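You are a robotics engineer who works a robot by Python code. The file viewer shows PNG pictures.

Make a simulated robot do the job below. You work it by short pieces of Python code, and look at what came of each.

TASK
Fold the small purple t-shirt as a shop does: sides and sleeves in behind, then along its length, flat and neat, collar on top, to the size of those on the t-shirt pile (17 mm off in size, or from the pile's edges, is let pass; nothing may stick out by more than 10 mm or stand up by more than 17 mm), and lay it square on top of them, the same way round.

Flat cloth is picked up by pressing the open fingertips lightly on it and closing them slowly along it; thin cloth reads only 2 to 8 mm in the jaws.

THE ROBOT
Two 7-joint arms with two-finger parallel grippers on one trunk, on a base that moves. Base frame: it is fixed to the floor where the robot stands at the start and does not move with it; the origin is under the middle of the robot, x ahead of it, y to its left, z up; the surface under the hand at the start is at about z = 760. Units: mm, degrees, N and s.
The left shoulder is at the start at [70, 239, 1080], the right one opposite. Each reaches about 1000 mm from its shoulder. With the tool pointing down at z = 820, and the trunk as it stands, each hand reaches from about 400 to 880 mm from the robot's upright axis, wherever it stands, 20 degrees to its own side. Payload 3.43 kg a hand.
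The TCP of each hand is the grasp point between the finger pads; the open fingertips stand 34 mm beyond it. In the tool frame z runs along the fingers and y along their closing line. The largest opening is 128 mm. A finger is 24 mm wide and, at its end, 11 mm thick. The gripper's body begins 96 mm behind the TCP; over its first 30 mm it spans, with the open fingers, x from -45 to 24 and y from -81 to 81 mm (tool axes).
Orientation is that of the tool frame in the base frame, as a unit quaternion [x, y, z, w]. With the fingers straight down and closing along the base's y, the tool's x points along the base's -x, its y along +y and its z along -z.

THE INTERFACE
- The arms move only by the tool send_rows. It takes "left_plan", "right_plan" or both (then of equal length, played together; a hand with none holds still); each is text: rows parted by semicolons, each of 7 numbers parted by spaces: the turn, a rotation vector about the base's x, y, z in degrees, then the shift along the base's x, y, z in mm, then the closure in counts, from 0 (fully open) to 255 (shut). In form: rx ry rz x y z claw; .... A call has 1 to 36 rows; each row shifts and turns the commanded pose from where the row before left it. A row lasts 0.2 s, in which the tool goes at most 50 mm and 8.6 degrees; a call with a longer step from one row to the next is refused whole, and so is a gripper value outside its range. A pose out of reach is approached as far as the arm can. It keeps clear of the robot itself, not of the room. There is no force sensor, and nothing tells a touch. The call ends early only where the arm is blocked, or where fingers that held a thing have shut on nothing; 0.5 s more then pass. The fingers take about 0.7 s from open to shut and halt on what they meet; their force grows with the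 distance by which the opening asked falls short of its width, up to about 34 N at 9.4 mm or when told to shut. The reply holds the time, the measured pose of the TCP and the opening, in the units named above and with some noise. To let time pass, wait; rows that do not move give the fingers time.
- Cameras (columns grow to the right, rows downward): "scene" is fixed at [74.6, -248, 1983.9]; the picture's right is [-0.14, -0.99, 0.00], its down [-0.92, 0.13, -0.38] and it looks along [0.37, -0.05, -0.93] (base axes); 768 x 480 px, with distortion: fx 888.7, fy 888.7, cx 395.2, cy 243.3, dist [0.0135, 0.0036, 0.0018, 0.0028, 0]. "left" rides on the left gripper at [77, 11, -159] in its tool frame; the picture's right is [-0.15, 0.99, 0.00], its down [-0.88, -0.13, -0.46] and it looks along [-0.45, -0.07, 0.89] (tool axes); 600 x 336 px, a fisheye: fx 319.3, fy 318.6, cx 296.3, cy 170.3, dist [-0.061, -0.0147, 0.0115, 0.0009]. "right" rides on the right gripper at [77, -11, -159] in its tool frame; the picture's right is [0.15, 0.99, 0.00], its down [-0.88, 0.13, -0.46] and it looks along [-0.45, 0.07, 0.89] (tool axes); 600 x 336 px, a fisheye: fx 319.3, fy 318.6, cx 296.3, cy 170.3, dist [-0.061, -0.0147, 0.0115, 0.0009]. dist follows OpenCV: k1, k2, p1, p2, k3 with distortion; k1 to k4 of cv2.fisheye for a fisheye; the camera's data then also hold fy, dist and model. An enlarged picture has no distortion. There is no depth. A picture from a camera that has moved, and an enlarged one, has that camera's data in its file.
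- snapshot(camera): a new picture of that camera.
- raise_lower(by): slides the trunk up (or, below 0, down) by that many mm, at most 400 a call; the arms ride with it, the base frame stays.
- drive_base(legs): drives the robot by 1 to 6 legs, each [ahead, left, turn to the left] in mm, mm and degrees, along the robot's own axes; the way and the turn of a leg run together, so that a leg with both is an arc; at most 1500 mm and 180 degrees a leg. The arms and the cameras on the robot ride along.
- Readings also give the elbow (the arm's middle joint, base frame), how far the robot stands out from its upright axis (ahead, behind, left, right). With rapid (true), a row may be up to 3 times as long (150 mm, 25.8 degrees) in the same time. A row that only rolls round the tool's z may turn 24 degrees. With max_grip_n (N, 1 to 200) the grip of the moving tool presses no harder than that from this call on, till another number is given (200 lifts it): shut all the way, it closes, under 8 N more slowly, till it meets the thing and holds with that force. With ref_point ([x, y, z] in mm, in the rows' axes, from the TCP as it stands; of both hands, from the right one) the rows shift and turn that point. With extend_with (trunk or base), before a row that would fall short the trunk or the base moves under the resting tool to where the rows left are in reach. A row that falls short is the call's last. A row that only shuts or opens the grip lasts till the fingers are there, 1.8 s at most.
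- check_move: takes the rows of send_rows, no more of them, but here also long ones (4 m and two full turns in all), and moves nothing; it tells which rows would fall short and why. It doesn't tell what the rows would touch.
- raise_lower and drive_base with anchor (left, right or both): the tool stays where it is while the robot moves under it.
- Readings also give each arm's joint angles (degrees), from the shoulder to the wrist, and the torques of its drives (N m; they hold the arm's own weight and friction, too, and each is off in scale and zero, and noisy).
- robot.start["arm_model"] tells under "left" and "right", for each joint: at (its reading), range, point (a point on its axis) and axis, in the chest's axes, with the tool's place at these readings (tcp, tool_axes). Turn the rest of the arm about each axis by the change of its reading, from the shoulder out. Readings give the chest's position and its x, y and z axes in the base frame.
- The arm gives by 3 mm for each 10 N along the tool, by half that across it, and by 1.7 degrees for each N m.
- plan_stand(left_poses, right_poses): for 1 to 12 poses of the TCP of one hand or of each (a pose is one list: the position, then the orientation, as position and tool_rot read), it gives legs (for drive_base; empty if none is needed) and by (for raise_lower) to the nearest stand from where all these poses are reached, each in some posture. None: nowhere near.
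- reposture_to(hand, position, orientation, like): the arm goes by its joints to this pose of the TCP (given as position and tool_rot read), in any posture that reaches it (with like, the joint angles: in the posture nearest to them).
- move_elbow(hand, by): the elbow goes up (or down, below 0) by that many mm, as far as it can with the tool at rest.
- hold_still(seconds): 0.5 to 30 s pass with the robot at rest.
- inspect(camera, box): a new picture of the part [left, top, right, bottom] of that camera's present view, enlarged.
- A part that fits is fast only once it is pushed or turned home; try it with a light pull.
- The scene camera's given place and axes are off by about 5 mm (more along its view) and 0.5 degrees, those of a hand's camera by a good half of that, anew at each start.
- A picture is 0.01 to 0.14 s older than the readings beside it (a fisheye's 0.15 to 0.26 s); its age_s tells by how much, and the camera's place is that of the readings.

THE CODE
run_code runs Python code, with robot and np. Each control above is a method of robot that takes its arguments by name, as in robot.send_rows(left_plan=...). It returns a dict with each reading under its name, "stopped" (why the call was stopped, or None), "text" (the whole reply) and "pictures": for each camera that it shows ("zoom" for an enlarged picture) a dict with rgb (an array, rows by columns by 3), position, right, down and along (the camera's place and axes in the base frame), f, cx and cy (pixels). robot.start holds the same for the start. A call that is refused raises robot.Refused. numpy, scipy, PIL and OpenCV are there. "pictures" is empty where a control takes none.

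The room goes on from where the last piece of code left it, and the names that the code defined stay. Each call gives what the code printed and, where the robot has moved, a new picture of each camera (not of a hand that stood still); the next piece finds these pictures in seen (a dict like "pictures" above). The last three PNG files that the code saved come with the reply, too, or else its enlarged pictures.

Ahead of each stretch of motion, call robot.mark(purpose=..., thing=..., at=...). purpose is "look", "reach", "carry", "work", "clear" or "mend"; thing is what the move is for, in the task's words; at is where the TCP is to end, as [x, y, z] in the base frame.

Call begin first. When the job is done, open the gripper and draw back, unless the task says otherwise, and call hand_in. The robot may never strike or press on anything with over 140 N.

Request:
begin()

```text
The code runs in /workdir/runs/start0.
time_s: 0.0
left_position: [560.5, -73.1, 1057.7]
left_tool_rot: [0.0, 1.0, 0.001, -0.002]
left_gripper_width: 127.9
left_joint angles: [112.6, 5.8, -87.9, 83.8, -68.1, 96.6, -100.3]
left_joint torques: [28.15, 3.14, 9.33, -3.44, 0.26, -0.01, -0.07]
left_elbow: [466.0, 250.0, 1246.0]
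right_position: [442.6, -547.6, 1000.9]
right_tool_rot: [0.0, 1.0, 0.0, -0.002]
right_gripper_width: 127.9
right_joint angles: [104.6, -7.6, 80.1, 108.6, -107.5, -96.3, -103.2]
right_joint torques: [24.77, -1.73, -9.6, -0.91, 0.45, 0.09, -0.05]
right_elbow: [484.0, -215.0, 1193.0]
trunk travel left (down, up): [-560.0, 380.0]
robot x, y, heading: [-0.7, -0.9, 0.2]
stands out: [610.0, 300.0, 320.0, 630.0]
chest position: [4.8, -1.1, 1079.3]
chest axes: [[1.0, 0.0, -0.0044], [0.0, 1.0, 0.001], [0.0044, -0.001, 1.0]]
at 0 s; pictures: scene, right, left
```

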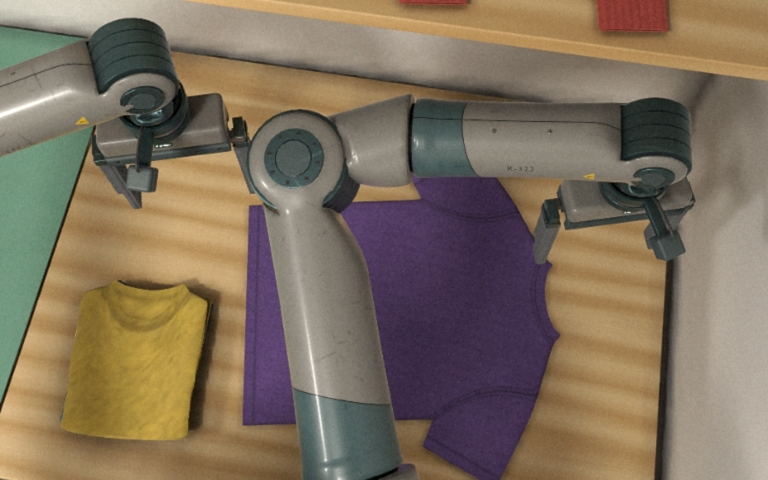

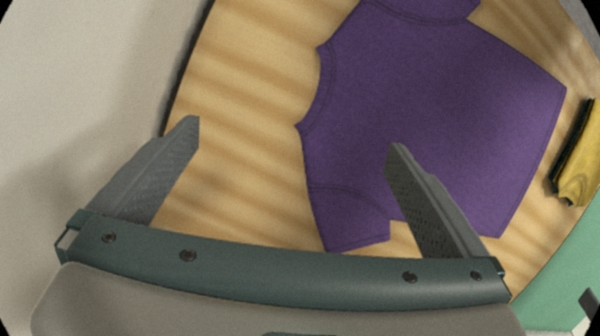

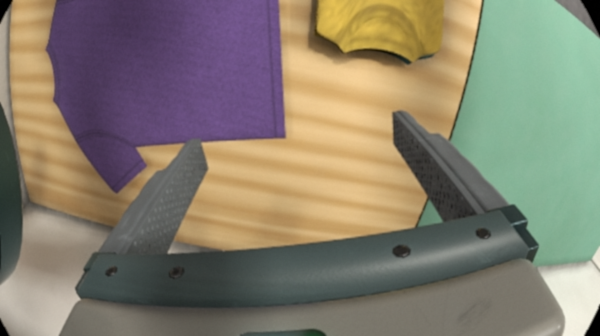

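```python
import json, cv2
from PIL import Image
print(robot.start.keys())
for k,v in robot.start.items():
    if k not in ('pictures',): print(k, ':', v)
for c,p in robot.start['pictures'].items():
    print(c, {k:(v if k!='rgb' else v.shape) for k,v in p.items()})
r=robot.inspect(camera='scene', box=[40,250,240,460])
print(r['pictures'].keys())
p=r['pictures']['zoom']; print({k:(v if k!='rgb' else v.shape) for k,v in p.items()})
r=robot.inspect(camera='scene', box=[220,150,600,480])
```

```text
dict_keys(['stopped', 'text', 'time_s', 'left_position', 'left_tool_rot', 'left_gripper_width', 'left_joint angles', 'left_joint torques', 'left_elbow', 'right_position', 'right_tool_rot', 'right_gripper_width', 'right_joint angles', 'right_joint torques', 'right_elbow', 'trunk travel left (down, up)', 'robot x, y, heading', 'stands out', 'chest position', 'chest axes', 'pictures', 'arm_model'])
stopped : None
text : time_s: 0.0
left_position: [560.5, -73.1, 1057.7]
left_tool_rot: [0.0, 1.0, 0.001, -0.002]
left_gripper_width: 127.9
left_joint angles: [112.6, 5.8, -87.9, 83.8, -68.1, 96.6, -100.3]
left_joint torques: [28.15, 3.14, 9.33, -3.44, 0.26, -0.01, -0.07]
left_elbow: [466.0, 250.0, 1246.0]
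right_position: [442.6, -547.6, 1000.9]
right_tool_rot: [0.0, 1.0, 0.0, -0.002]
right_gripper_width: 127.9
right_joint angles: [104.6, -7.6, 80.1, 108.6, -107.5, -96.3, -103.2]
right_joint torques: [24.77, -1.73, -9.6, -0.91, 0.45, 0.09, -0.05]
right_elbow: [484.0, -215.0, 1193.0]
trunk travel left (down, up): [-560.0, 380.0]
robot x, y, heading: [-0.7, -0.9, 0.2]
stands out: [610.0, 300.0, 320.0, 630.0]
chest position: [4.8, -1.1, 1079.3]
chest axes: [[1.0, 0.0, -0.0044], [0.0, 1.0, 0.001], [0.0044, -0.001, 1.0]]
time_s : 0.0
left_position : [560.5, -73.1, 1057.7]
left_tool_rot : [0.0, 1.0, 0.001, -0.002]
left_gripper_width : 127.9
left_joint angles : [112.6, 5.8, -87.9, 83.8, -68.1, 96.6, -100.3]
left_joint torques : [28.15, 3.14, 9.33, -3.44, 0.26, -0.01, -0.07]
left_elbow : [466.0, 250.0, 1246.0]
right_position : [442.6, -547.6, 1000.9]
right_tool_rot : [0.0, 1.0, 0.0, -0.002]
right_gripper_width : 127.9
right_joint angles : [104.6, -7.6, 80.1, 108.6, -107.5, -96.3, -103.2]
right_joint torques : [24.77, -1.73, -9.6, -0.91, 0.45, 0.09, -0.05]
right_elbow : [484.0, -215.0, 1193.0]
trunk travel left (down, up) : [-560.0, 380.0]
robot x, y, heading : [-0.7, -0.9, 0.2]
stands out : [610.0, 300.0, 320.0, 630.0]
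chest position : [4.8, -1.1, 1079.3]
chest axes : [[1.0, 0.0, -0.0044], [0.0, 1.0, 0.001], [0.0044, -0.001, 1.0]]
arm_model : {'left': {'at': [112.62, 5.78, -87.86, 83.78, -68.09, 96.56, -100.28], 'range': [[-66.0, 170.0], [-23.0, 147.0], [-147.0, 147.0], [2.0, 144.0], [-164.0, 164.0], [-115.0, 115.0], [-172.0, 172.0]], 'point': [[65.2, 164.4, 0.5], [65.2, 240.6, 0.4], [183.0, 253.6, 50.1], [460.5, 251.4, 168.4], [509.0, 153.0, 193.2], [549.6, -70.7, 219.8], [549.9, -70.8, 164.8]], 'axis': [[0.0, -1.0, 0.001], [-0.3887, 0.001, 0.9214], [-0.9167, -0.1012, -0.3866], [0.3919, -0.0381, -0.9192], [-0.1772, 0.9773, -0.116], [0.9838, 0.1791, 0.006], [-0.0062, 0.0007, 1.0]], 'slides': [False, False, False, False, False, False, False], 'tcp': [551.0, -70.9, -16.2], 'tool_axes': [[-1.0, -0.0007, -0.0062], [-0.0007, 1.0, -0.0007], [0.0062, -0.0007, -1.0]]}, 'right': {'at': [104.55, -7.61, 80.06, 108.58, -107.47, -96.27, -103.19], 'range': [[-66.0, 170.0], [-23.0, 147.0], [-147.0, 147.0], [2.0, 144.0], [-164.0, 164.0], [-115.0, 115.0], [-172.0, 172.0]], 'point': [[65.2, -162.2, 0.8], [65.2, -238.3, 0.9], [188.4, -221.3, 33.4], [478.4, -213.3, 115.9], [484.4, -323.6, 137.7], [432.3, -545.0, 162.9], [432.6, -545.1, 107.9]], 'axis': [[0.0, -1.0, 0.001], [0.2556, -0.001, -0.9668], [0.9583, 0.1327, 0.2532], [0.2739, -0.1721, -0.9462], [-0.2276, -0.9675, 0.1101], [-0.9736, 0.2283, -0.006], [0.0057, -0.0023, -1.0]], 'slides': [False, False, False, False, False, False, False], 'tcp': [433.6, -545.6, -73.1], 'tool_axes': [[-1.0, 0.0002, -0.0057], [0.0002, 1.0, -0.0023], [0.0057, -0.0023, -1.0]]}}
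scene {'position': array([  74.6, -248. , 1983.9]), 'right': array([-0.1358, -0.9907,  0.    ]), 'down': array([-0.9178,  0.1258, -0.3767]), 'along': array([ 0.3732, -0.0511, -0.9263]), 'f': 888.7, 'cx': 395.2, 'cy': 243.3, 'fy': 888.7, 'dist': array([0.0135, 0.0036, 0.0018, 0.0028, 0.    ]), 'model': 'radial', 'age_s': 0.081, 'rgb': (480, 768, 3)}
right {'position': array([ 366.4, -558.8, 1160.8]), 'right': array([-0.1465,  0.9892,  0.0012]), 'down': array([0.8816, 0.13  , 0.4537]), 'along': array([ 0.4487,  0.0676, -0.8911]), 'f': 319.3, 'cx': 296.3, 'cy': 170.3, 'fy': 318.6, 'dist': array([-0.061 , -0.0147,  0.0115,  0.0009]), 'model': 'fisheye', 'age_s': 0.221, 'rgb': (336, 600, 3)}
left {'position': array([ 484.1,  -62.6, 1217. ]), 'right': array([0.1454, 0.9893, 0.0022]), 'down': array([ 0.8815, -0.1306,  0.4536]), 'along': array([ 0.4491, -0.0641, -0.8912]), 'f': 319.3, 'cx': 296.3, 'cy': 170.3, 'fy': 318.6, 'dist': array([-0.061 , -0.0147,  0.0115,  0.0009]), 'model': 'fisheye', 'age_s': 0.163, 'rgb': (336, 600, 3)}
dict_keys(['zoom'])
{'position': array([  74.6, -248. , 1983.9]), 'right': array([-0.1358, -0.9907,  0.    ]), 'down': array([-0.9178,  0.1258, -0.3767]), 'along': array([ 0.3732, -0.0511, -0.9263]), 'f': 2032.8, 'cx': 906.3, 'cy': -14.8, 'age_s': 0.081, 'rgb': (480, 768, 3)}
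at 0 s; pictures: 002_zoom.png, 003_zoom.png
```

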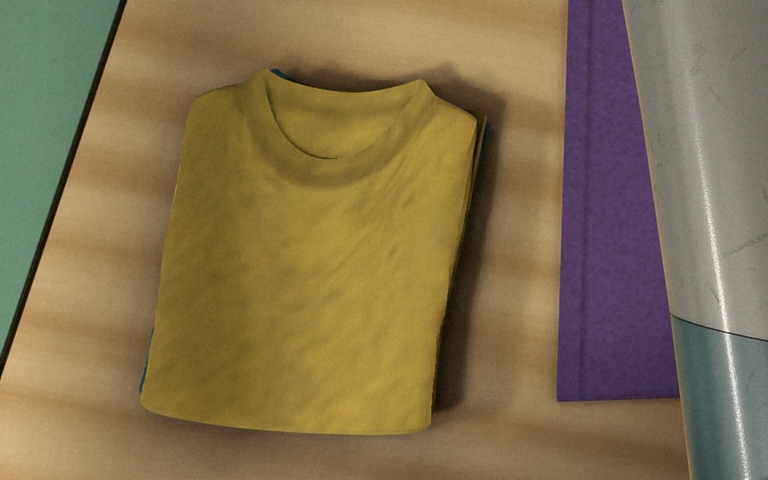

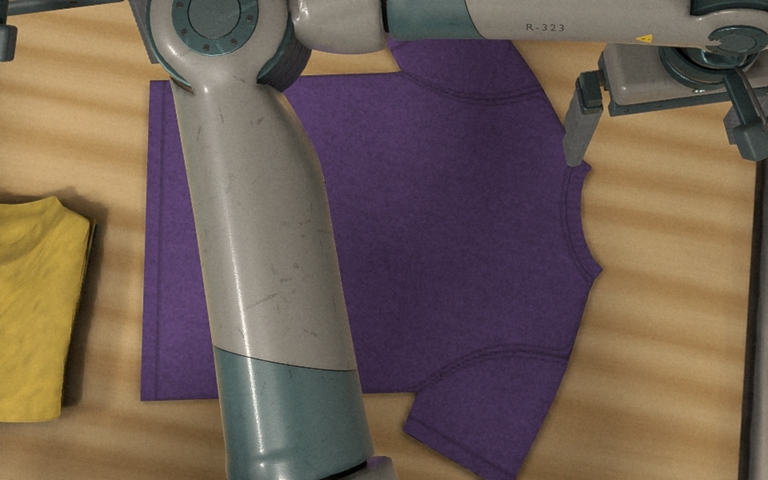

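```python
from PIL import ImageDraw
def proj(p, X):
    X=np.atleast_2d(np.asarray(X,float))
    d=X-np.array(p['position'])
    x=d@np.array(p['right']); y=d@np.array(p['down']); z=d@np.array(p['along'])
    fx=p['f']; fy=p.get('fy',fx); m=p.get('model')
    if m=='fisheye':
        r=np.hypot(x,y); th=np.arctan2(r,z); k=p['dist']
        td=th*(1+k[0]*th**2+k[1]*th**4+k[2]*th**6+k[3]*th**8)
        s=td/np.maximum(r,1e-9); a=x*s; b=y*s
        a=np.where(th>1.4,1e3,a)
    else:
        a=x/z; b=y/z
        if m=='radial':
            k1,k2,p1,p2,k3=p['dist']; r2=a*a+b*b; f=1+k1*r2+k2*r2**2+k3*r2**3
            a,b=a*f+2*p1*a*b+p2*(r2+2*a*a), b*f+p1*(r2+2*b*b)+2*p2*a*b
    return np.stack([fx*a+p['cx'], fy*b+p['cy']],-1)
def ray(p,u,v):
    fx=p['f']; fy=p.get('fy',fx); m=p.get('model')
    a=(u-p['cx'])/fx; b=(v-p['cy'])/fy
    if m=='fisheye':
        td=np.hypot(a,b); th=td; k=p['dist']
        for _ in range(30): th=td/(1+k[0]*th**2+k[1]*th**4+k[2]*th**6+k[3]*th**8)
        s=np.sin(th)/max(td,1e-9); d=np.array([a*s,b*s,np.cos(th)])
    else:
        if m=='radial':
            k1,k2,p1,p2,k3=p['dist']; a0,b0=a,b
            for _ in range(20):
                r2=a*a+b*b; f=1+k1*r2+k2*r2**2+k3*r2**3
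                a,b=(a0-(2*p1*a*b+p2*(r2+2*a*a)))/f,(b0-(p1*(r2+2*b*b)+2*p2*a*b))/f
        d=np.array([a,b,1.])
    D=d[0]*np.array(p['right'])+d[1]*np.array(p['down'])+d[2]*np.array(p['along'])
    return np.array(p['position']),D/np.linalg.norm(D)
def bp(p,u,v,z=760):
    o,D=ray(p,u,v); return o+D*(z-o[2])/D[2]
def tri(obs):
    A=np.zeros((3,3));b=np.zeros(3);rs=[]
    for p,u,v in obs:
        o,D=ray(p,u,v); M=np.eye(3)-np.outer(D,D); A+=M; b+=M@o; rs.append((o,M))
    X=np.linalg.solve(A,b)
    return X,[round(float(np.linalg.norm(M@(X-o))),1) for o,M in rs]
def ortho(p,z=760,xr=(200,900),yr=(-750,250),s=1.0,grid=50,name=None,gain=1.0):
    # up = +x, right = -y
    H=int((xr[1]-xr[0])*s); W=int((yr[1]-yr[0])*s)
    xs=xr[1]-(np.arange(H))/s; ys=yr[1]-(np.arange(W))/s
    X,Y=np.meshgrid(xs,ys,indexing='ij')
    uv=proj(p,np.stack([X.ravel(),Y.ravel(),np.full(X.size,z)],-1)).reshape(H,W,2).astype(np.float32)
    im=cv2.remap(np.ascontiguousarray(p['rgb']),uv[...,0],uv[...,1],cv2.INTER_CUBIC)
    im=np.clip(im.astype(float)*gain,0,255).astype(np.uint8)
    I=Image.fromarray(im)
    if grid:
        I=I.convert('RGBA'); O=Image.new('RGBA',I.size,(0,0,0,0)); d=ImageDraw.Draw(O)
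        for x in range(int(np.ceil(xr[0]/grid)*grid),int(xr[1])+1,grid):
            v=(xr[1]-x)*s; d.line([(0,v),(W,v)],fill=(255,255,255,70)); d.text((2,v),str(x),fill=(0,255,255,255))
        for y in range(int(np.ceil(yr[0]/grid)*grid),int(yr[1])+1,grid):
            u=(yr[1]-y)*s; d.line([(u,0),(u,H)],fill=(255,255,255,70)); d.text((u+2,2),str(y),fill=(0,255,255,255))
        I=Image.alpha_composite(I,O).convert('RGB')
    if name: I.save(name)
    return I
S=robot.start['pictures']
for c in ['scene','left','right']:
    ortho(S[c],name=f'o_{c}.png')
```

```text
at 0 s; pictures: o_scene.png, o_left.png, o_right.png
```

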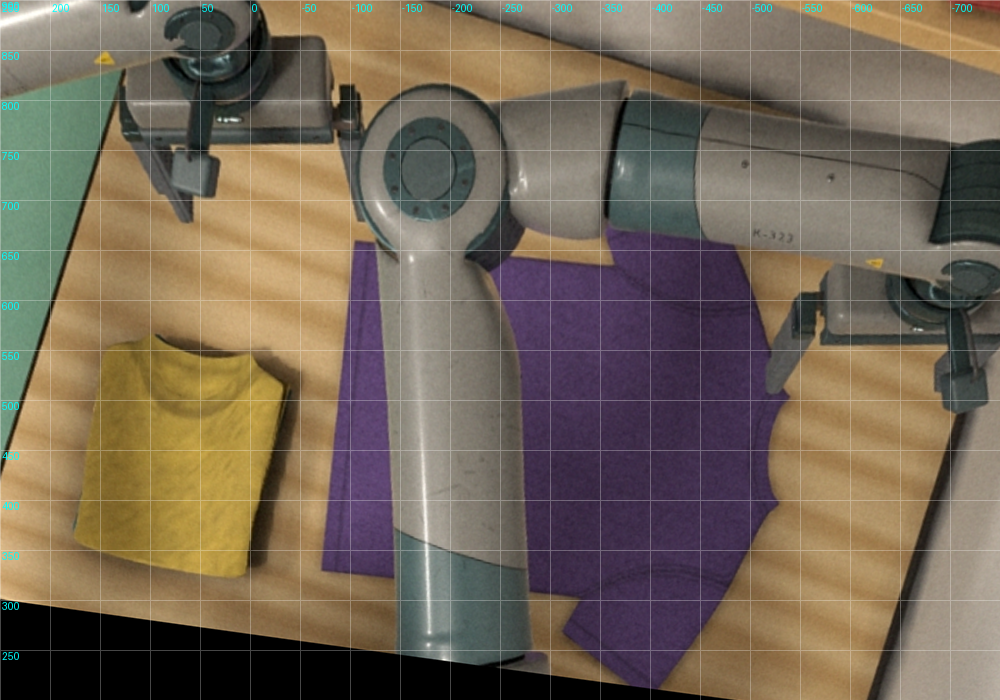

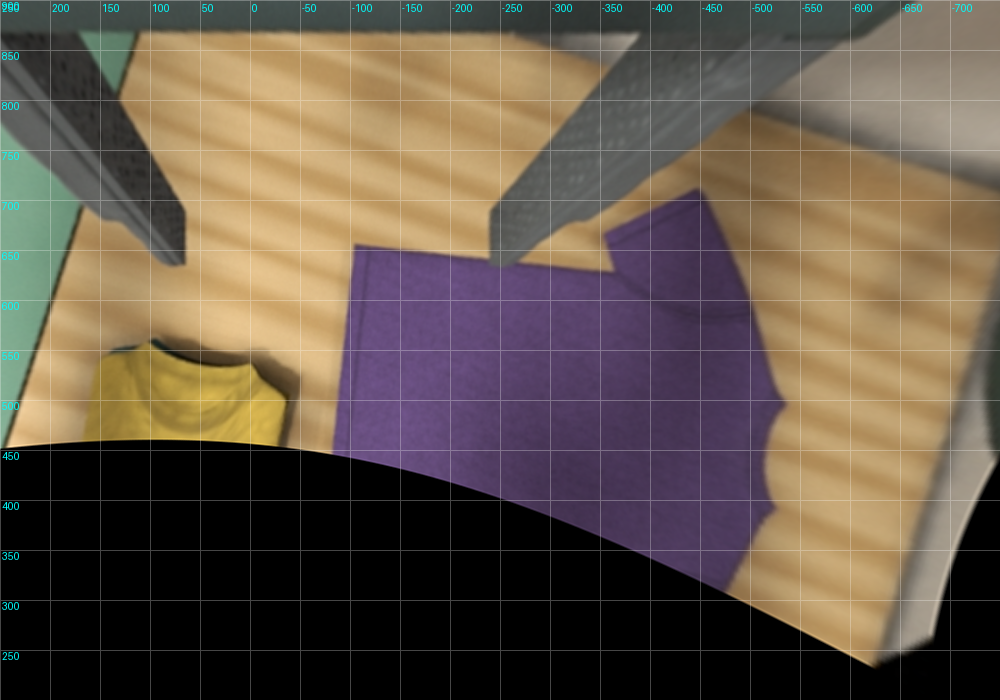

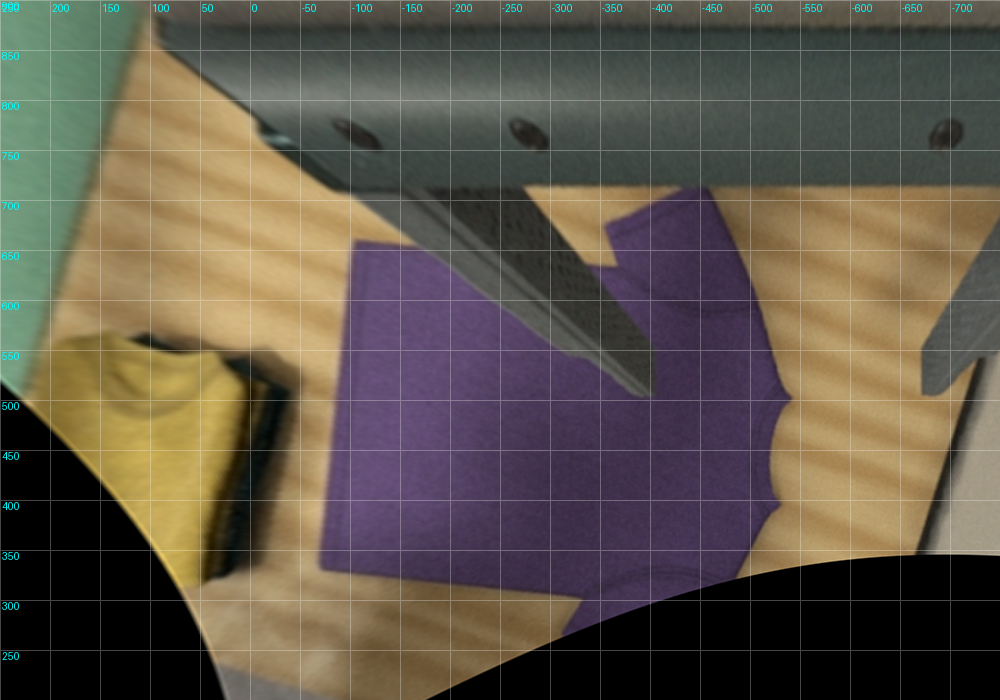

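```python
def zoom(cam,box):
    return robot.inspect(camera=cam,box=box)['pictures']['zoom']
Z={}
Z['rp']=zoom('right',[500,80,600,220])
Z['lp']=zoom('left',[290,0,470,100])
Z['sc']=zoom('scene',[480,230,640,370])
```

```text
at 0 s; pictures: 004_zoom.png, 005_zoom.png, 006_zoom.png
```

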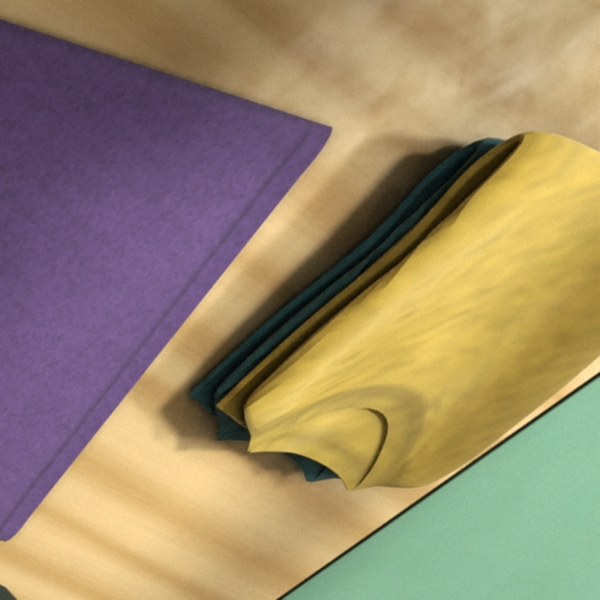

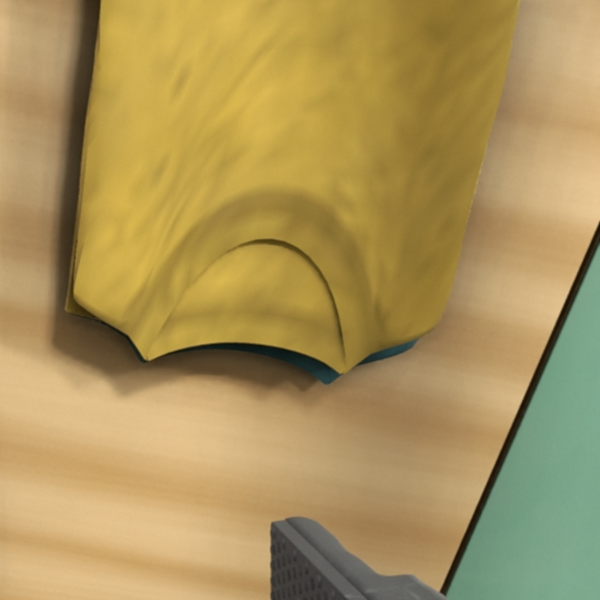

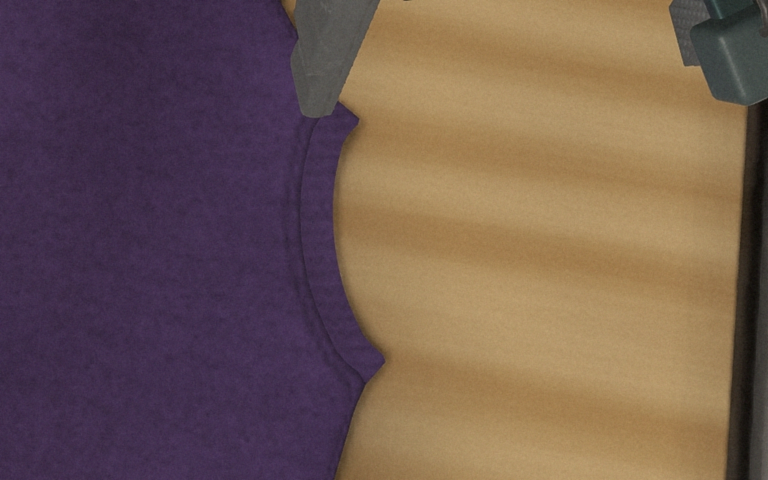

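```python
Z['sp']=zoom('scene',[40,250,240,460])
print('collar -y',tri([(Z['sp'],421,79),(Z['lp'],147,360),(Z['rp'],251,451)]))
print('collar +y',tri([(Z['sp'],267,70),(Z['lp'],344,374),(Z['rp'],350,489)]))
print('shoulder -y',tri([(Z['sp'],476,114),(Z['lp'],76,300),(Z['rp'],245,412)]))
print('neck bottom',tri([(Z['sp'],330,158),(Z['lp'],262,240),(Z['rp'],381,415)]))
print('hem near', tri([(Z['sp'],557,402),(Z['rp'],332,128)]))
Z['s1']=zoom('scene',[230,170,410,290])
Z['l1']=zoom('left',[30,0,300,200])
Z['r1']=zoom('right',[280,0,580,270])
```

```text
collar -y (array([534.72583223,  -4.9898235 , 789.92044978]), [1.1, 1.5, 1.4])
collar +y (array([554.93041852,  91.29743412, 789.49319441]), [2.6, 2.5, 1.4])
shoulder -y (array([503.77101991, -38.10625289, 795.4877899 ]), [1.8, 3.1, 1.6])
neck bottom (array([489.88015239,  50.43212341, 797.79432951]), [2.2, 1.3, 3.0])
hem near (array([329.58005461, -71.08615884, 761.1797078 ]), [1.1, 1.1])
at 0 s; pictures: 008_zoom.png, 009_zoom.png, 010_zoom.png
```

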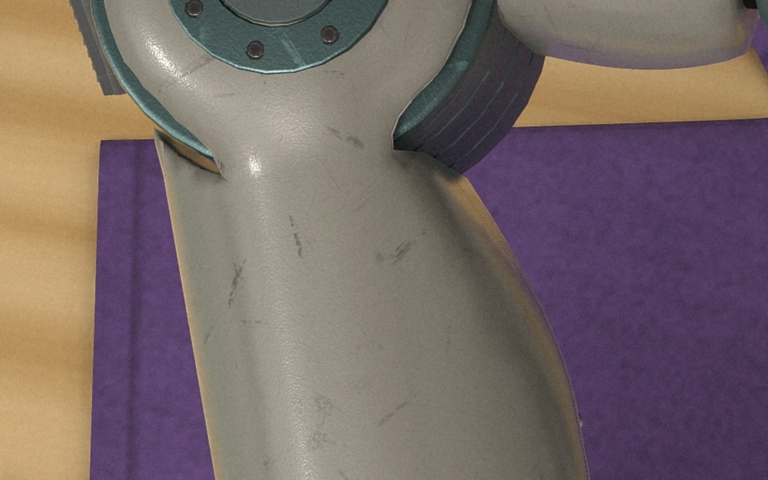

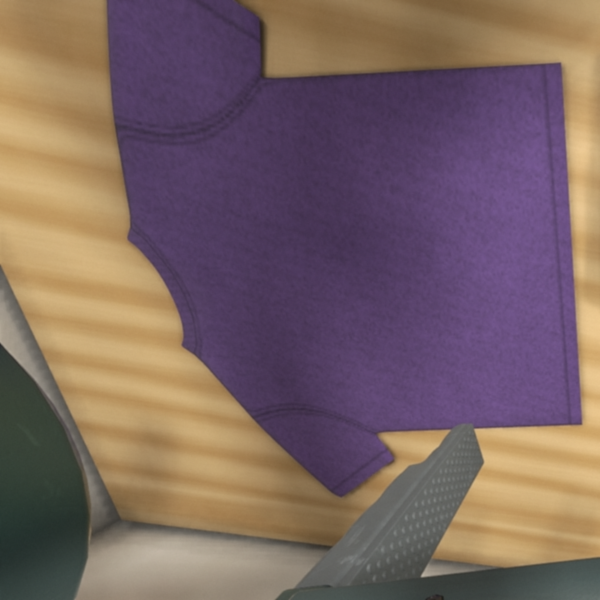

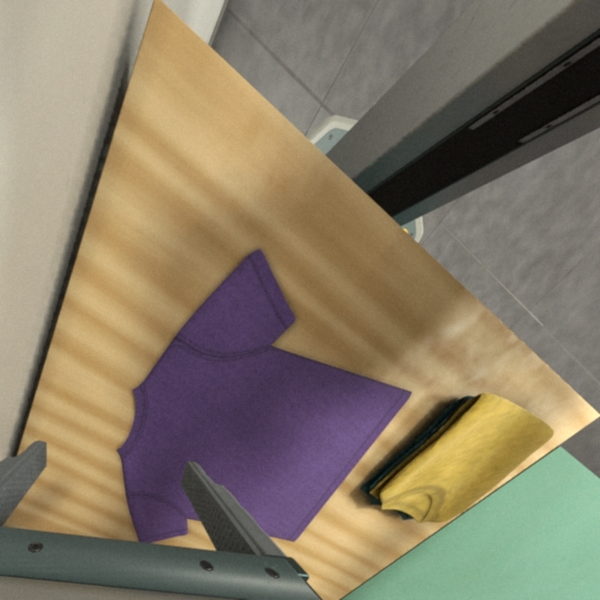

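```python
ortho(Z['r1'],xr=(-100,900),yr=(-800,350),s=0.9,grid=100,name='o1.png')
ortho(Z['l1'],xr=(200,900),yr=(-800,50),s=1.2,name='o2.png')
ortho(Z['sp'],z=797,xr=(280,600),yr=(-100,220),s=3,grid=20,name='o3.png')
```

```text
at 0 s; pictures: o1.png, o2.png, o3.png
```

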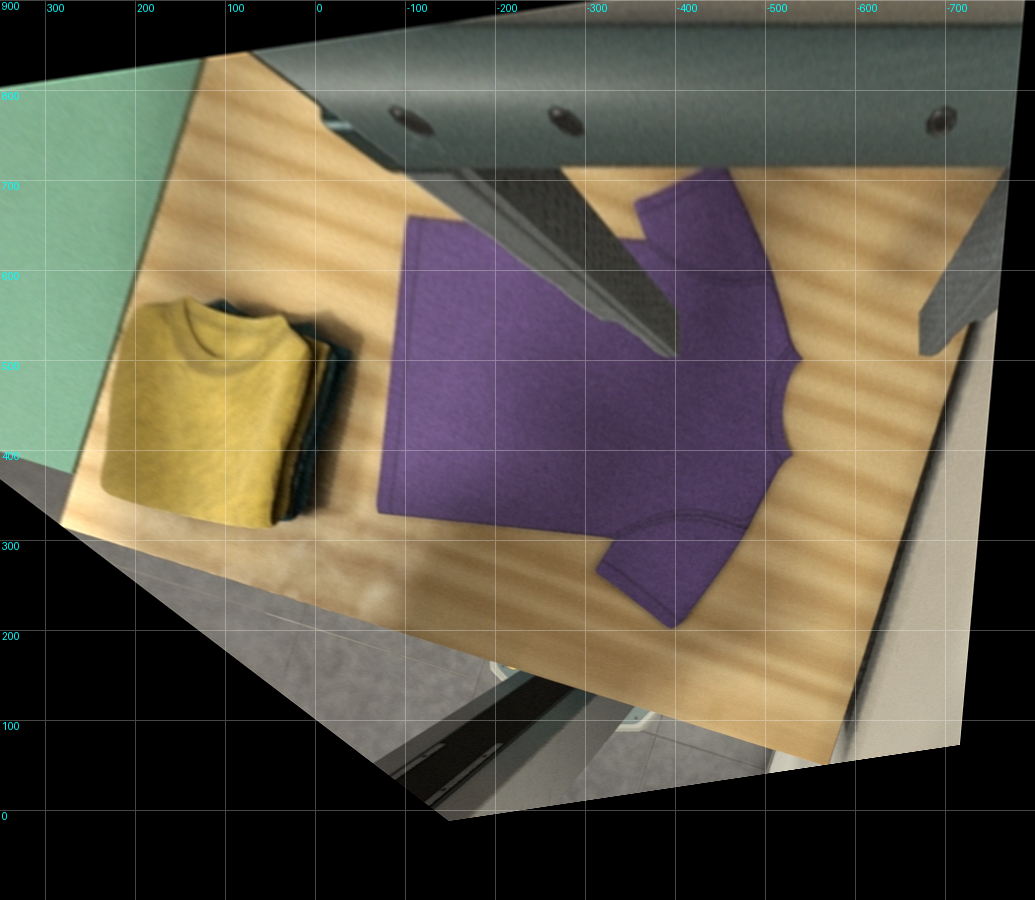

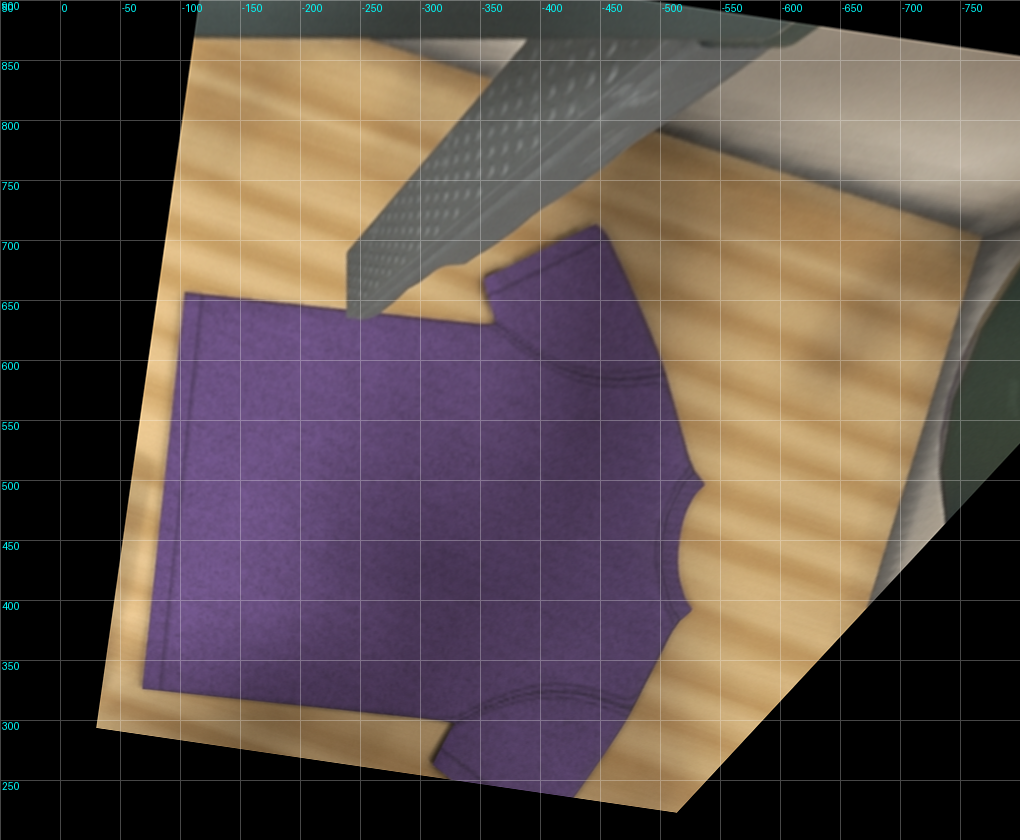

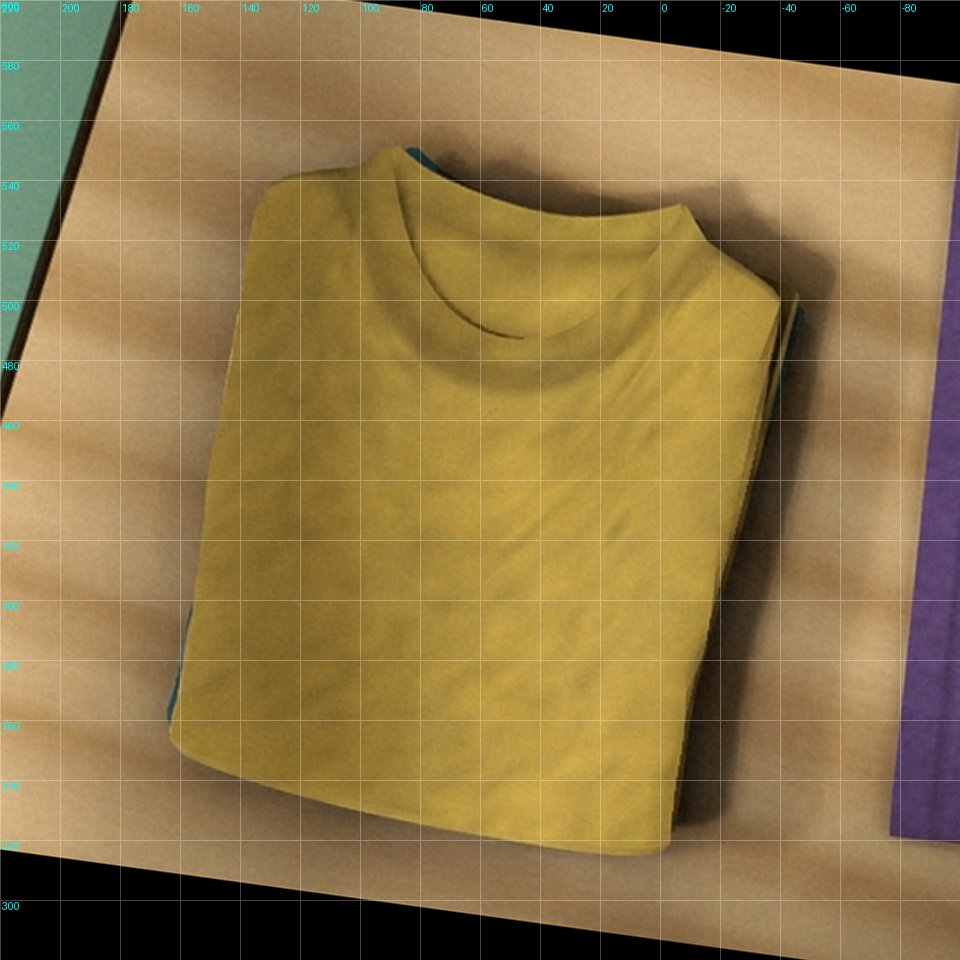

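```python
import time
Z['sh1']=zoom('scene',[560,0,768,130])
Z['sh2']=zoom('scene',[100,0,500,130])
Z['lw']=zoom('left',[0,120,200,336])
for uv in [(768,78),(712,72),(400,27),(190,0)]:
    print(uv,[np.round(bp(S['scene'],*uv,z)[:2]) for z in (1100,1200,1300,1400,1500)])
print('table far right corner', bp(Z['l1'],120,519), 'near right', bp(Z['r1'],154,0), 'near left', bp(Z['r1'],598,414))
```

```text
(768, 78) [array([ 577., -751.]), array([ 520., -694.]), array([ 463., -637.]), array([ 407., -580.]), array([ 350., -523.])]
(712, 72) [array([ 594., -690.]), array([ 535., -640.]), array([ 476., -590.]), array([ 418., -540.]), array([ 359., -490.])]
(400, 27) [array([ 706., -340.]), array([ 634., -330.]), array([ 563., -319.]), array([ 492., -309.]), array([ 420., -298.])]
(190, 0) [array([779., -94.]), array([ 700., -111.]), array([ 620., -129.]), array([ 540., -146.]), array([ 460., -164.])]
table far right corner [ 702.58271757 -768.78472736  760.        ] near right [  51.35945273 -569.93810145  760.        ] near left [315.3898808  278.06421846 760.        ]
at 0 s; pictures: 011_zoom.png, 012_zoom.png, 013_zoom.png
```

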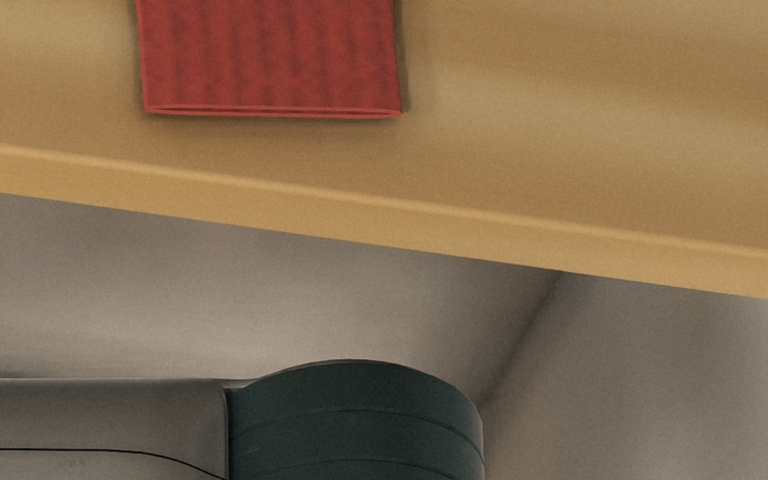

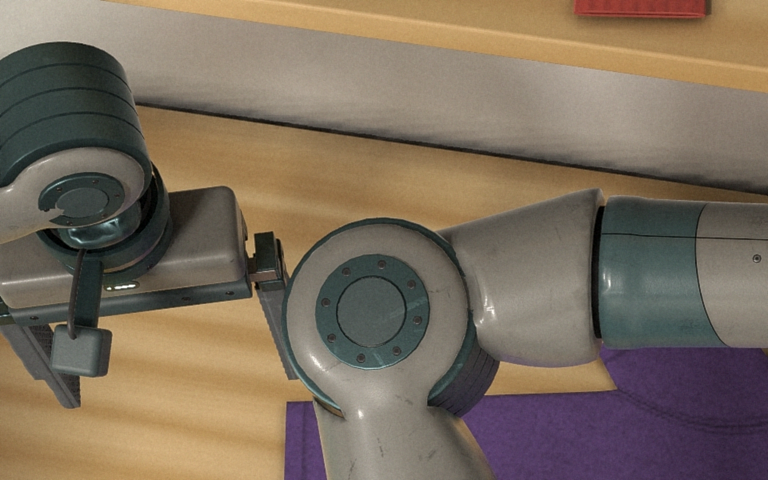

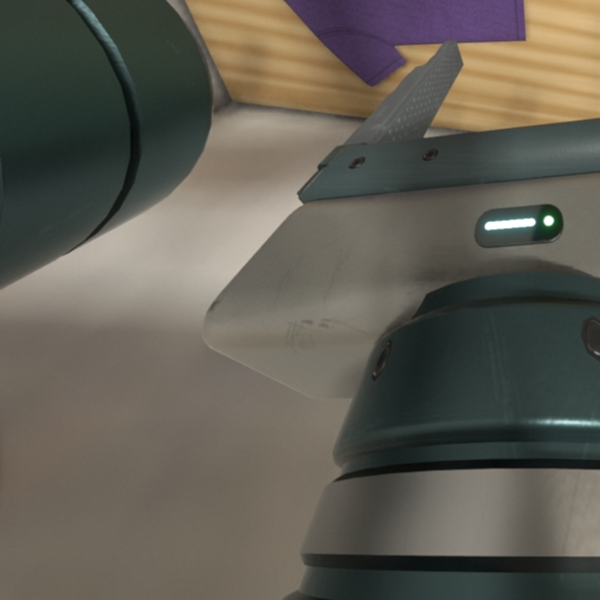

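```python
nb=np.array([0.956,-0.292,0]); db=nb@np.array([703,-769,0])+10   # back wall
nr=np.array([-0.292,-0.956,0]); dr=nr@np.array([703,-769,0])+10  # right wall
for uv in [(10,595),(150,595),(290,595),(100,320)]:
    o,D=ray(Z['lw'],*uv); t=(db-nb@o)/(nb@D); print(uv,np.round(o+t*D))
from scipy.spatial.transform import Rotation as R
AM=robot.start['arm_model']
def fk(hand,q,chest=np.array([4.8,-1.1,1079.3]),CA=np.array(robot.start['chest axes'])):
    m=AM[hand]; Rm=np.eye(3); t=np.zeros(3); pts=[]; axs=[]
    for i in range(7):
        p=Rm@np.array(m['point'][i])+t; a=Rm@np.array(m['axis'][i]); a/=np.linalg.norm(a)
        pts.append(p); axs.append(a)
        Ri=R.from_rotvec(a*np.radians(q[i]-m['at'][i])).as_matrix()
        Rm=Ri@Rm; t=Ri@(t-p)+p
    tcp=Rm@np.array(m['tcp'])+t; Rt=Rm@np.array(m['tool_axes']).T
    C=CA.T
    return C@tcp+chest, C@Rt, np.array(pts)@C.T+chest, np.array(axs)@C.T
for h in ('left','right'):
    p,Rt,pts,axs=fk(h,robot.start[h+'_joint angles']); print(h,np.round(p),np.round(Rt,2),np.round(pts),sep='\n')
# fine zooms of the shirt's key points
Z['a']=zoom('scene',[215,385,343,465]); Z['b']=zoom('scene',[410,400,538,480]); Z['c']=zoom('scene',[400,160,560,260])
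```

```text
(10, 595) [ 810. -454. 1228.]
(150, 595) [ 834. -374. 1229.]
(290, 595) [ 860. -289. 1229.]
(100, 320) [ 774. -571. 1103.]
left
[ 556.  -72. 1060.]
[[-1. -0.  0.]
 [-0.  1.  0.]
 [-0.  0. -1.]]
[[  70.  163. 1080.]
 [  70.  239. 1080.]
 [ 188.  252. 1129.]
 [ 466.  250. 1246.]
 [ 515.  152. 1270.]
 [ 556.  -72. 1296.]
 [ 556.  -72. 1241.]]
right
[ 438. -546. 1004.]
[[-1.  0.  0.]
 [ 0.  1.  0.]
 [-0.  0. -1.]]
[[  70. -163. 1080.]
 [  70. -239. 1080.]
 [ 193. -222. 1112.]
 [ 484. -215. 1193.]
 [ 490. -325. 1215.]
 [ 438. -546. 1240.]
 [ 438. -546. 1185.]]
at 0 s; pictures: 014_zoom.png, 015_zoom.png, 016_zoom.png
```

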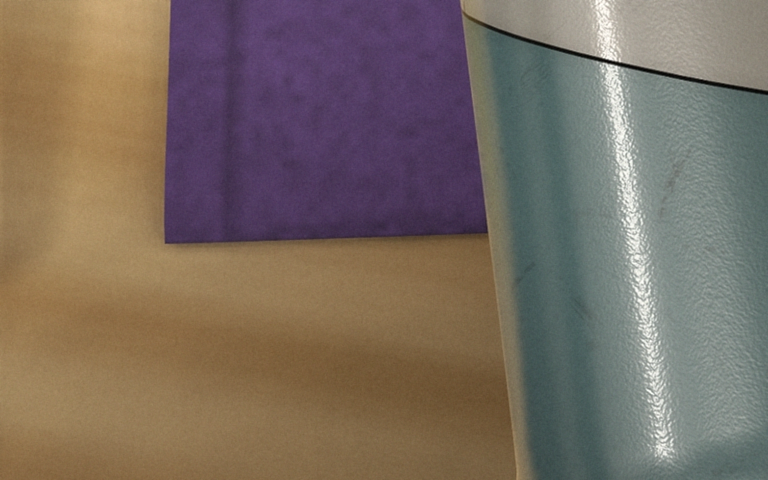

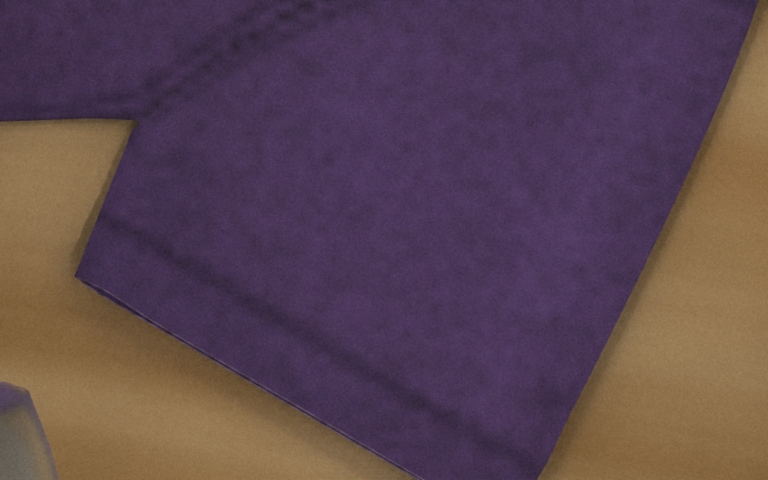

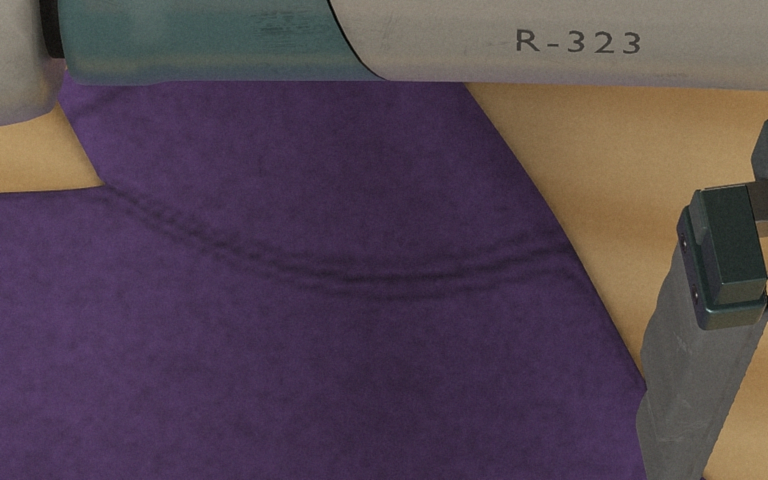

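```python
K={}
K['hem_n']=bp(Z['a'],165,243,762); K['hem_f']=bp(Z['s1'],100,140,762)
K['pit_n']=bp(Z['b'],134,120,762); K['pit_f']=bp(Z['c'],105,185,762)
K['col_f']=bp(Z['sc'],359,120,762); K['col_n']=bp(Z['sc'],385,360,762)
K['slv_in_n']=bp(Z['b'],76,275,764); K['slv_out_n']=bp(Z['r1'],260,249,764)
K['slv_out_f']=bp(Z['l1'],342,497,764); K['slv_in_f']=bp(Z['l1'],394,460,764)
K['L hem_n']=bp(Z['l1'],561,63,762); K['L hem_f']=bp(Z['l1'],582,424,762)
K['L col_n']=bp(Z['l1'],127,237,762); K['L col_f']=bp(Z['l1'],182,346,762)
K['R hem_n']=bp(Z['rp'],332,128,762)
O=(K['hem_n']+K['hem_f'])/2; C=(K['col_n']+K['col_f'])/2
U=C-O; U[2]=0; U/=np.linalg.norm(U); V=np.array([-U[1],U[0],0]); O[2]=0
print(O,U,V,np.degrees(np.arctan2(V[1],V[0])))
def uv(P): P=np.array([P[0],P[1],0])-O; return np.round([P@U,P@V],1)
def W(u,v,z): return O+u*U+v*V+np.array([0,0,z])
for k,P in K.items(): print(k,np.round(P,1),uv(P))
print(tri([(Z['s1'],100,140),(Z['l1'],582,424)]), tri([(Z['a'],165,243),(Z['l1'],561,63),(Z['rp'],332,128)]))
print(tri([(Z['sc'],385,360),(Z['l1'],127,237),(Z['r1'],133,391)]))
print(tri([(Z['b'],134,120),(Z['l1'],262,77),(Z['r1'],272,345)]))
R0=R.from_quat([0,1,0,0])
def ori(yaw,lean=0,lean_dir=None):
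    r=R.from_euler('z',yaw,degrees=True)*R0
    if lean:
        d=np.array([lean_dir[0],lean_dir[1],0.]); d/=np.linalg.norm(d)
        r=R.from_rotvec(np.cross([0,0,1],d)*np.radians(lean))*r   # hand's back leans toward d
    return r
def tcp_from_tip(tip,r): return np.array(tip)-34*r.apply([0,0,1])
def claw(w): return int(np.clip(round(255*(1-w/128)),0,255))
cmd={h:dict(p=np.array(robot.start[h+'_position']),r=R.from_quat(robot.start[h+'_tool_rot']),w=128) for h in ('left','right')}
def rows_of(h,seq,st=None):
    st=st or cmd[h]; p,r=st['p'],st['r']; out=[]
    for (P,Rr,w) in seq:
        rv=np.degrees((Rr*r.inv()).as_rotvec()); d=P-p
        out.append(' '.join(f'{x:.3f}' for x in (*rv,*d))+f' {claw(w)}'); p,r=P,Rr
    return '; '.join(out)
def interp(a,b,n,ease=True):
    out=[]; rv=(b[1]*a[1].inv()).as_rotvec()
    for i in range(1,n+1):
        t=i/n
        if ease: t=0.5*t+0.5*(0.5-0.5*np.cos(np.pi*t))
        out.append((a[0]+(b[0]-a[0])*t, R.from_rotvec(rv*t)*a[1], a[2]+(b[2]-a[2])*t))
    return out
def cur(h): return (cmd[h]['p'],cmd[h]['r'],cmd[h]['w'])
YAW=np.degrees(np.arctan2(V[1],V[0]))
rl=ori(YAW+90); rr=ori(YAW-90)
L=[(tcp_from_tip(W(20,-140,830),rl),rl,36),(tcp_from_tip(W(20,-140,760),rl),rl,36)]
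Rr_=[(tcp_from_tip(W(330,-225,830),rr),rr,36),(tcp_from_tip(W(330,-225,760),rr),rr,36)]
print(robot.check_move(left_plan=rows_of('left',L),right_plan=rows_of('right',Rr_))['text'])
```

```text
[493.75433748 -88.15862806   0.        ] [-0.10082905 -0.99490377  0.        ] [ 0.99490377 -0.10082905  0.        ] -5.786913064583589
hem_n [328.6 -71.5 762. ] [ 1.00e-01 -1.66e+02]
hem_f [ 658.9 -104.8  762. ] [-1.00e-01  1.66e+02]
pit_n [ 301.1 -330.1  762. ] [ 260.2 -167.3]
pit_f [ 633.9 -365.2  762. ] [261.5 167.4]
col_f [ 501.6 -539.4  762. ] [448.2  53.3]
col_n [ 395.6 -528.7  762. ] [448.1 -53.3]
slv_in_n [ 268.  -311.8  764. ] [ 245.2 -202.1]
slv_out_n [ 203.8 -395.9  764. ] [ 335.4 -257.4]
slv_out_f [ 712.  -441.3  764. ] [329.3 252.7]
slv_in_f [ 668.8 -350.7  764. ] [243.5 200.7]
L hem_n [327.6 -67.9 762. ] [  -3.4 -167.3]
L hem_f [ 656.1 -102.9  762. ] [ -1.7 163. ]
L col_n [ 391.4 -523.1  762. ] [443.1 -58. ]
L col_f [ 497.4 -534.4  762. ] [443.6  48.7]
R hem_n [330.7 -71.5 762. ] [  -0.2 -163.9]
(array([ 658.80945814, -103.90009386,  758.89238938]), [1.5, 1.5]) (array([328.96660188, -69.64523551, 760.86153622]), [1.7, 2.4, 1.6])
(array([ 394.62749195, -527.85074367,  759.66562479]), [1.9, 4.3, 2.5])
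(array([ 300.2884514 , -328.92074283,  759.50741795]), [1.8, 2.9, 1.2])
right hand would fall short: row 1, 2 (row 1: joint 4 at its end (1 is at the shoulder); short by 90.0 mm and 29.0 degrees; the last pose is in reach with the trunk moved by 200.0 mm; with extend_with the robot looks for a place from which the rows are in reach)
at 0 s; pictures: scene
```

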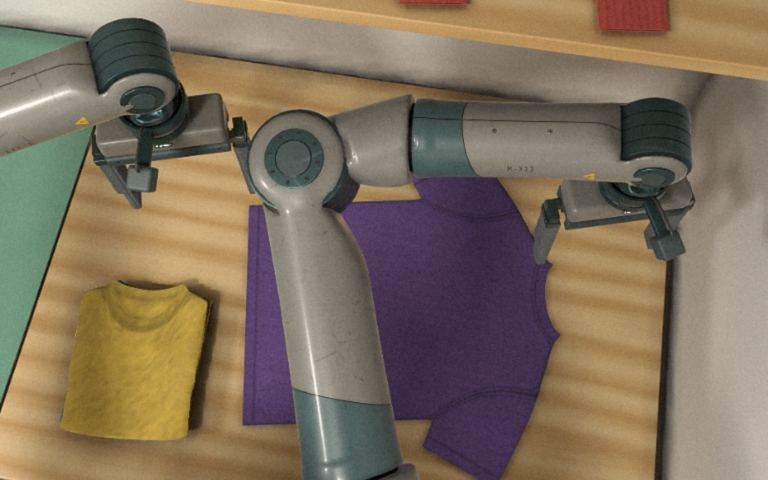

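```python
q=list(robot.start['right_joint angles']); q[3]=144
p,Rt,pts,axs=fk('right',q); print('min shoulder-wrist',np.linalg.norm(pts[5]-pts[1]))
q[3]=2; p,Rt,pts,axs=fk('right',q); print('max',np.linalg.norm(pts[5]-pts[1]))
def fold_path(u,p_in,sgn,yaw,vf=87,tilt=40,n=14,zend=778,z0=760,hfac=0.8,w=0,slack=8):
    rad=p_in-vf; out=[]
    for i in range(1,n+1):
        t=i/n; a=np.pi*t
        v=vf+rad*np.cos(a)+slack*t*t
        z=z0+hfac*rad*np.sin(a)+(zend-z0)*min(1,1.6*t)
        r=ori(yaw,tilt*t,-sgn*V)
        out.append((tcp_from_tip(W(u,sgn*v,z),r),r,w))
    return out
Lh=(tcp_from_tip(W(20,142,820),rl),rl,32); Rh=(tcp_from_tip(W(328,224,820),rr),rr,32)
Lg=(tcp_from_tip(W(20,142,760),rl),rl,32); Rg=(tcp_from_tip(W(328,224,760),rr),rr,32)
for tilt in (35,45):
    L=[Lh,Lg]+fold_path(20,126,1,YAW+90,tilt=tilt); Rr_=[Rh,Rg]+fold_path(328,208,1,YAW-90,tilt=tilt)
    print(robot.check_move(left_plan=rows_of('left',L),right_plan=rows_of('right',Rr_))['text'])
```

```text
min shoulder-wrist 310.98838241486305
max 766.013640423745
left hand would fall short: row 1 (row 1: the arm would meet the other arm; short by 166.0 mm and 63.0 degrees; another posture of the arm reaches the last pose; with extend_with the robot looks for a place from which the rows are in reach)
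right hand would fall short: row 14, 15, 16 (row 14: joint 4 at its end (1 is at the shoulder); short by 25.0 mm and 3.0 degrees; the last pose is in reach with the trunk moved by 100.0 mm; with extend_with the robot looks for a place from which the rows are in reach)
left hand would fall short: row 1 (row 1: the arm would meet the other arm; short by 166.0 mm and 63.0 degrees; another posture of the arm reaches the last pose; with extend_with the robot looks for a place from which the rows are in reach)
right hand would fall short: row 12, 13, 14, 15, 16 (row 12: joint 4 at its end (1 is at the shoulder); short by 3.0 mm and 0.0 degrees; the last pose is in reach with the trunk moved by 100.0 mm; with extend_with the robot looks for a place from which the rows are in reach)
at 0 s; pictures: scene
```

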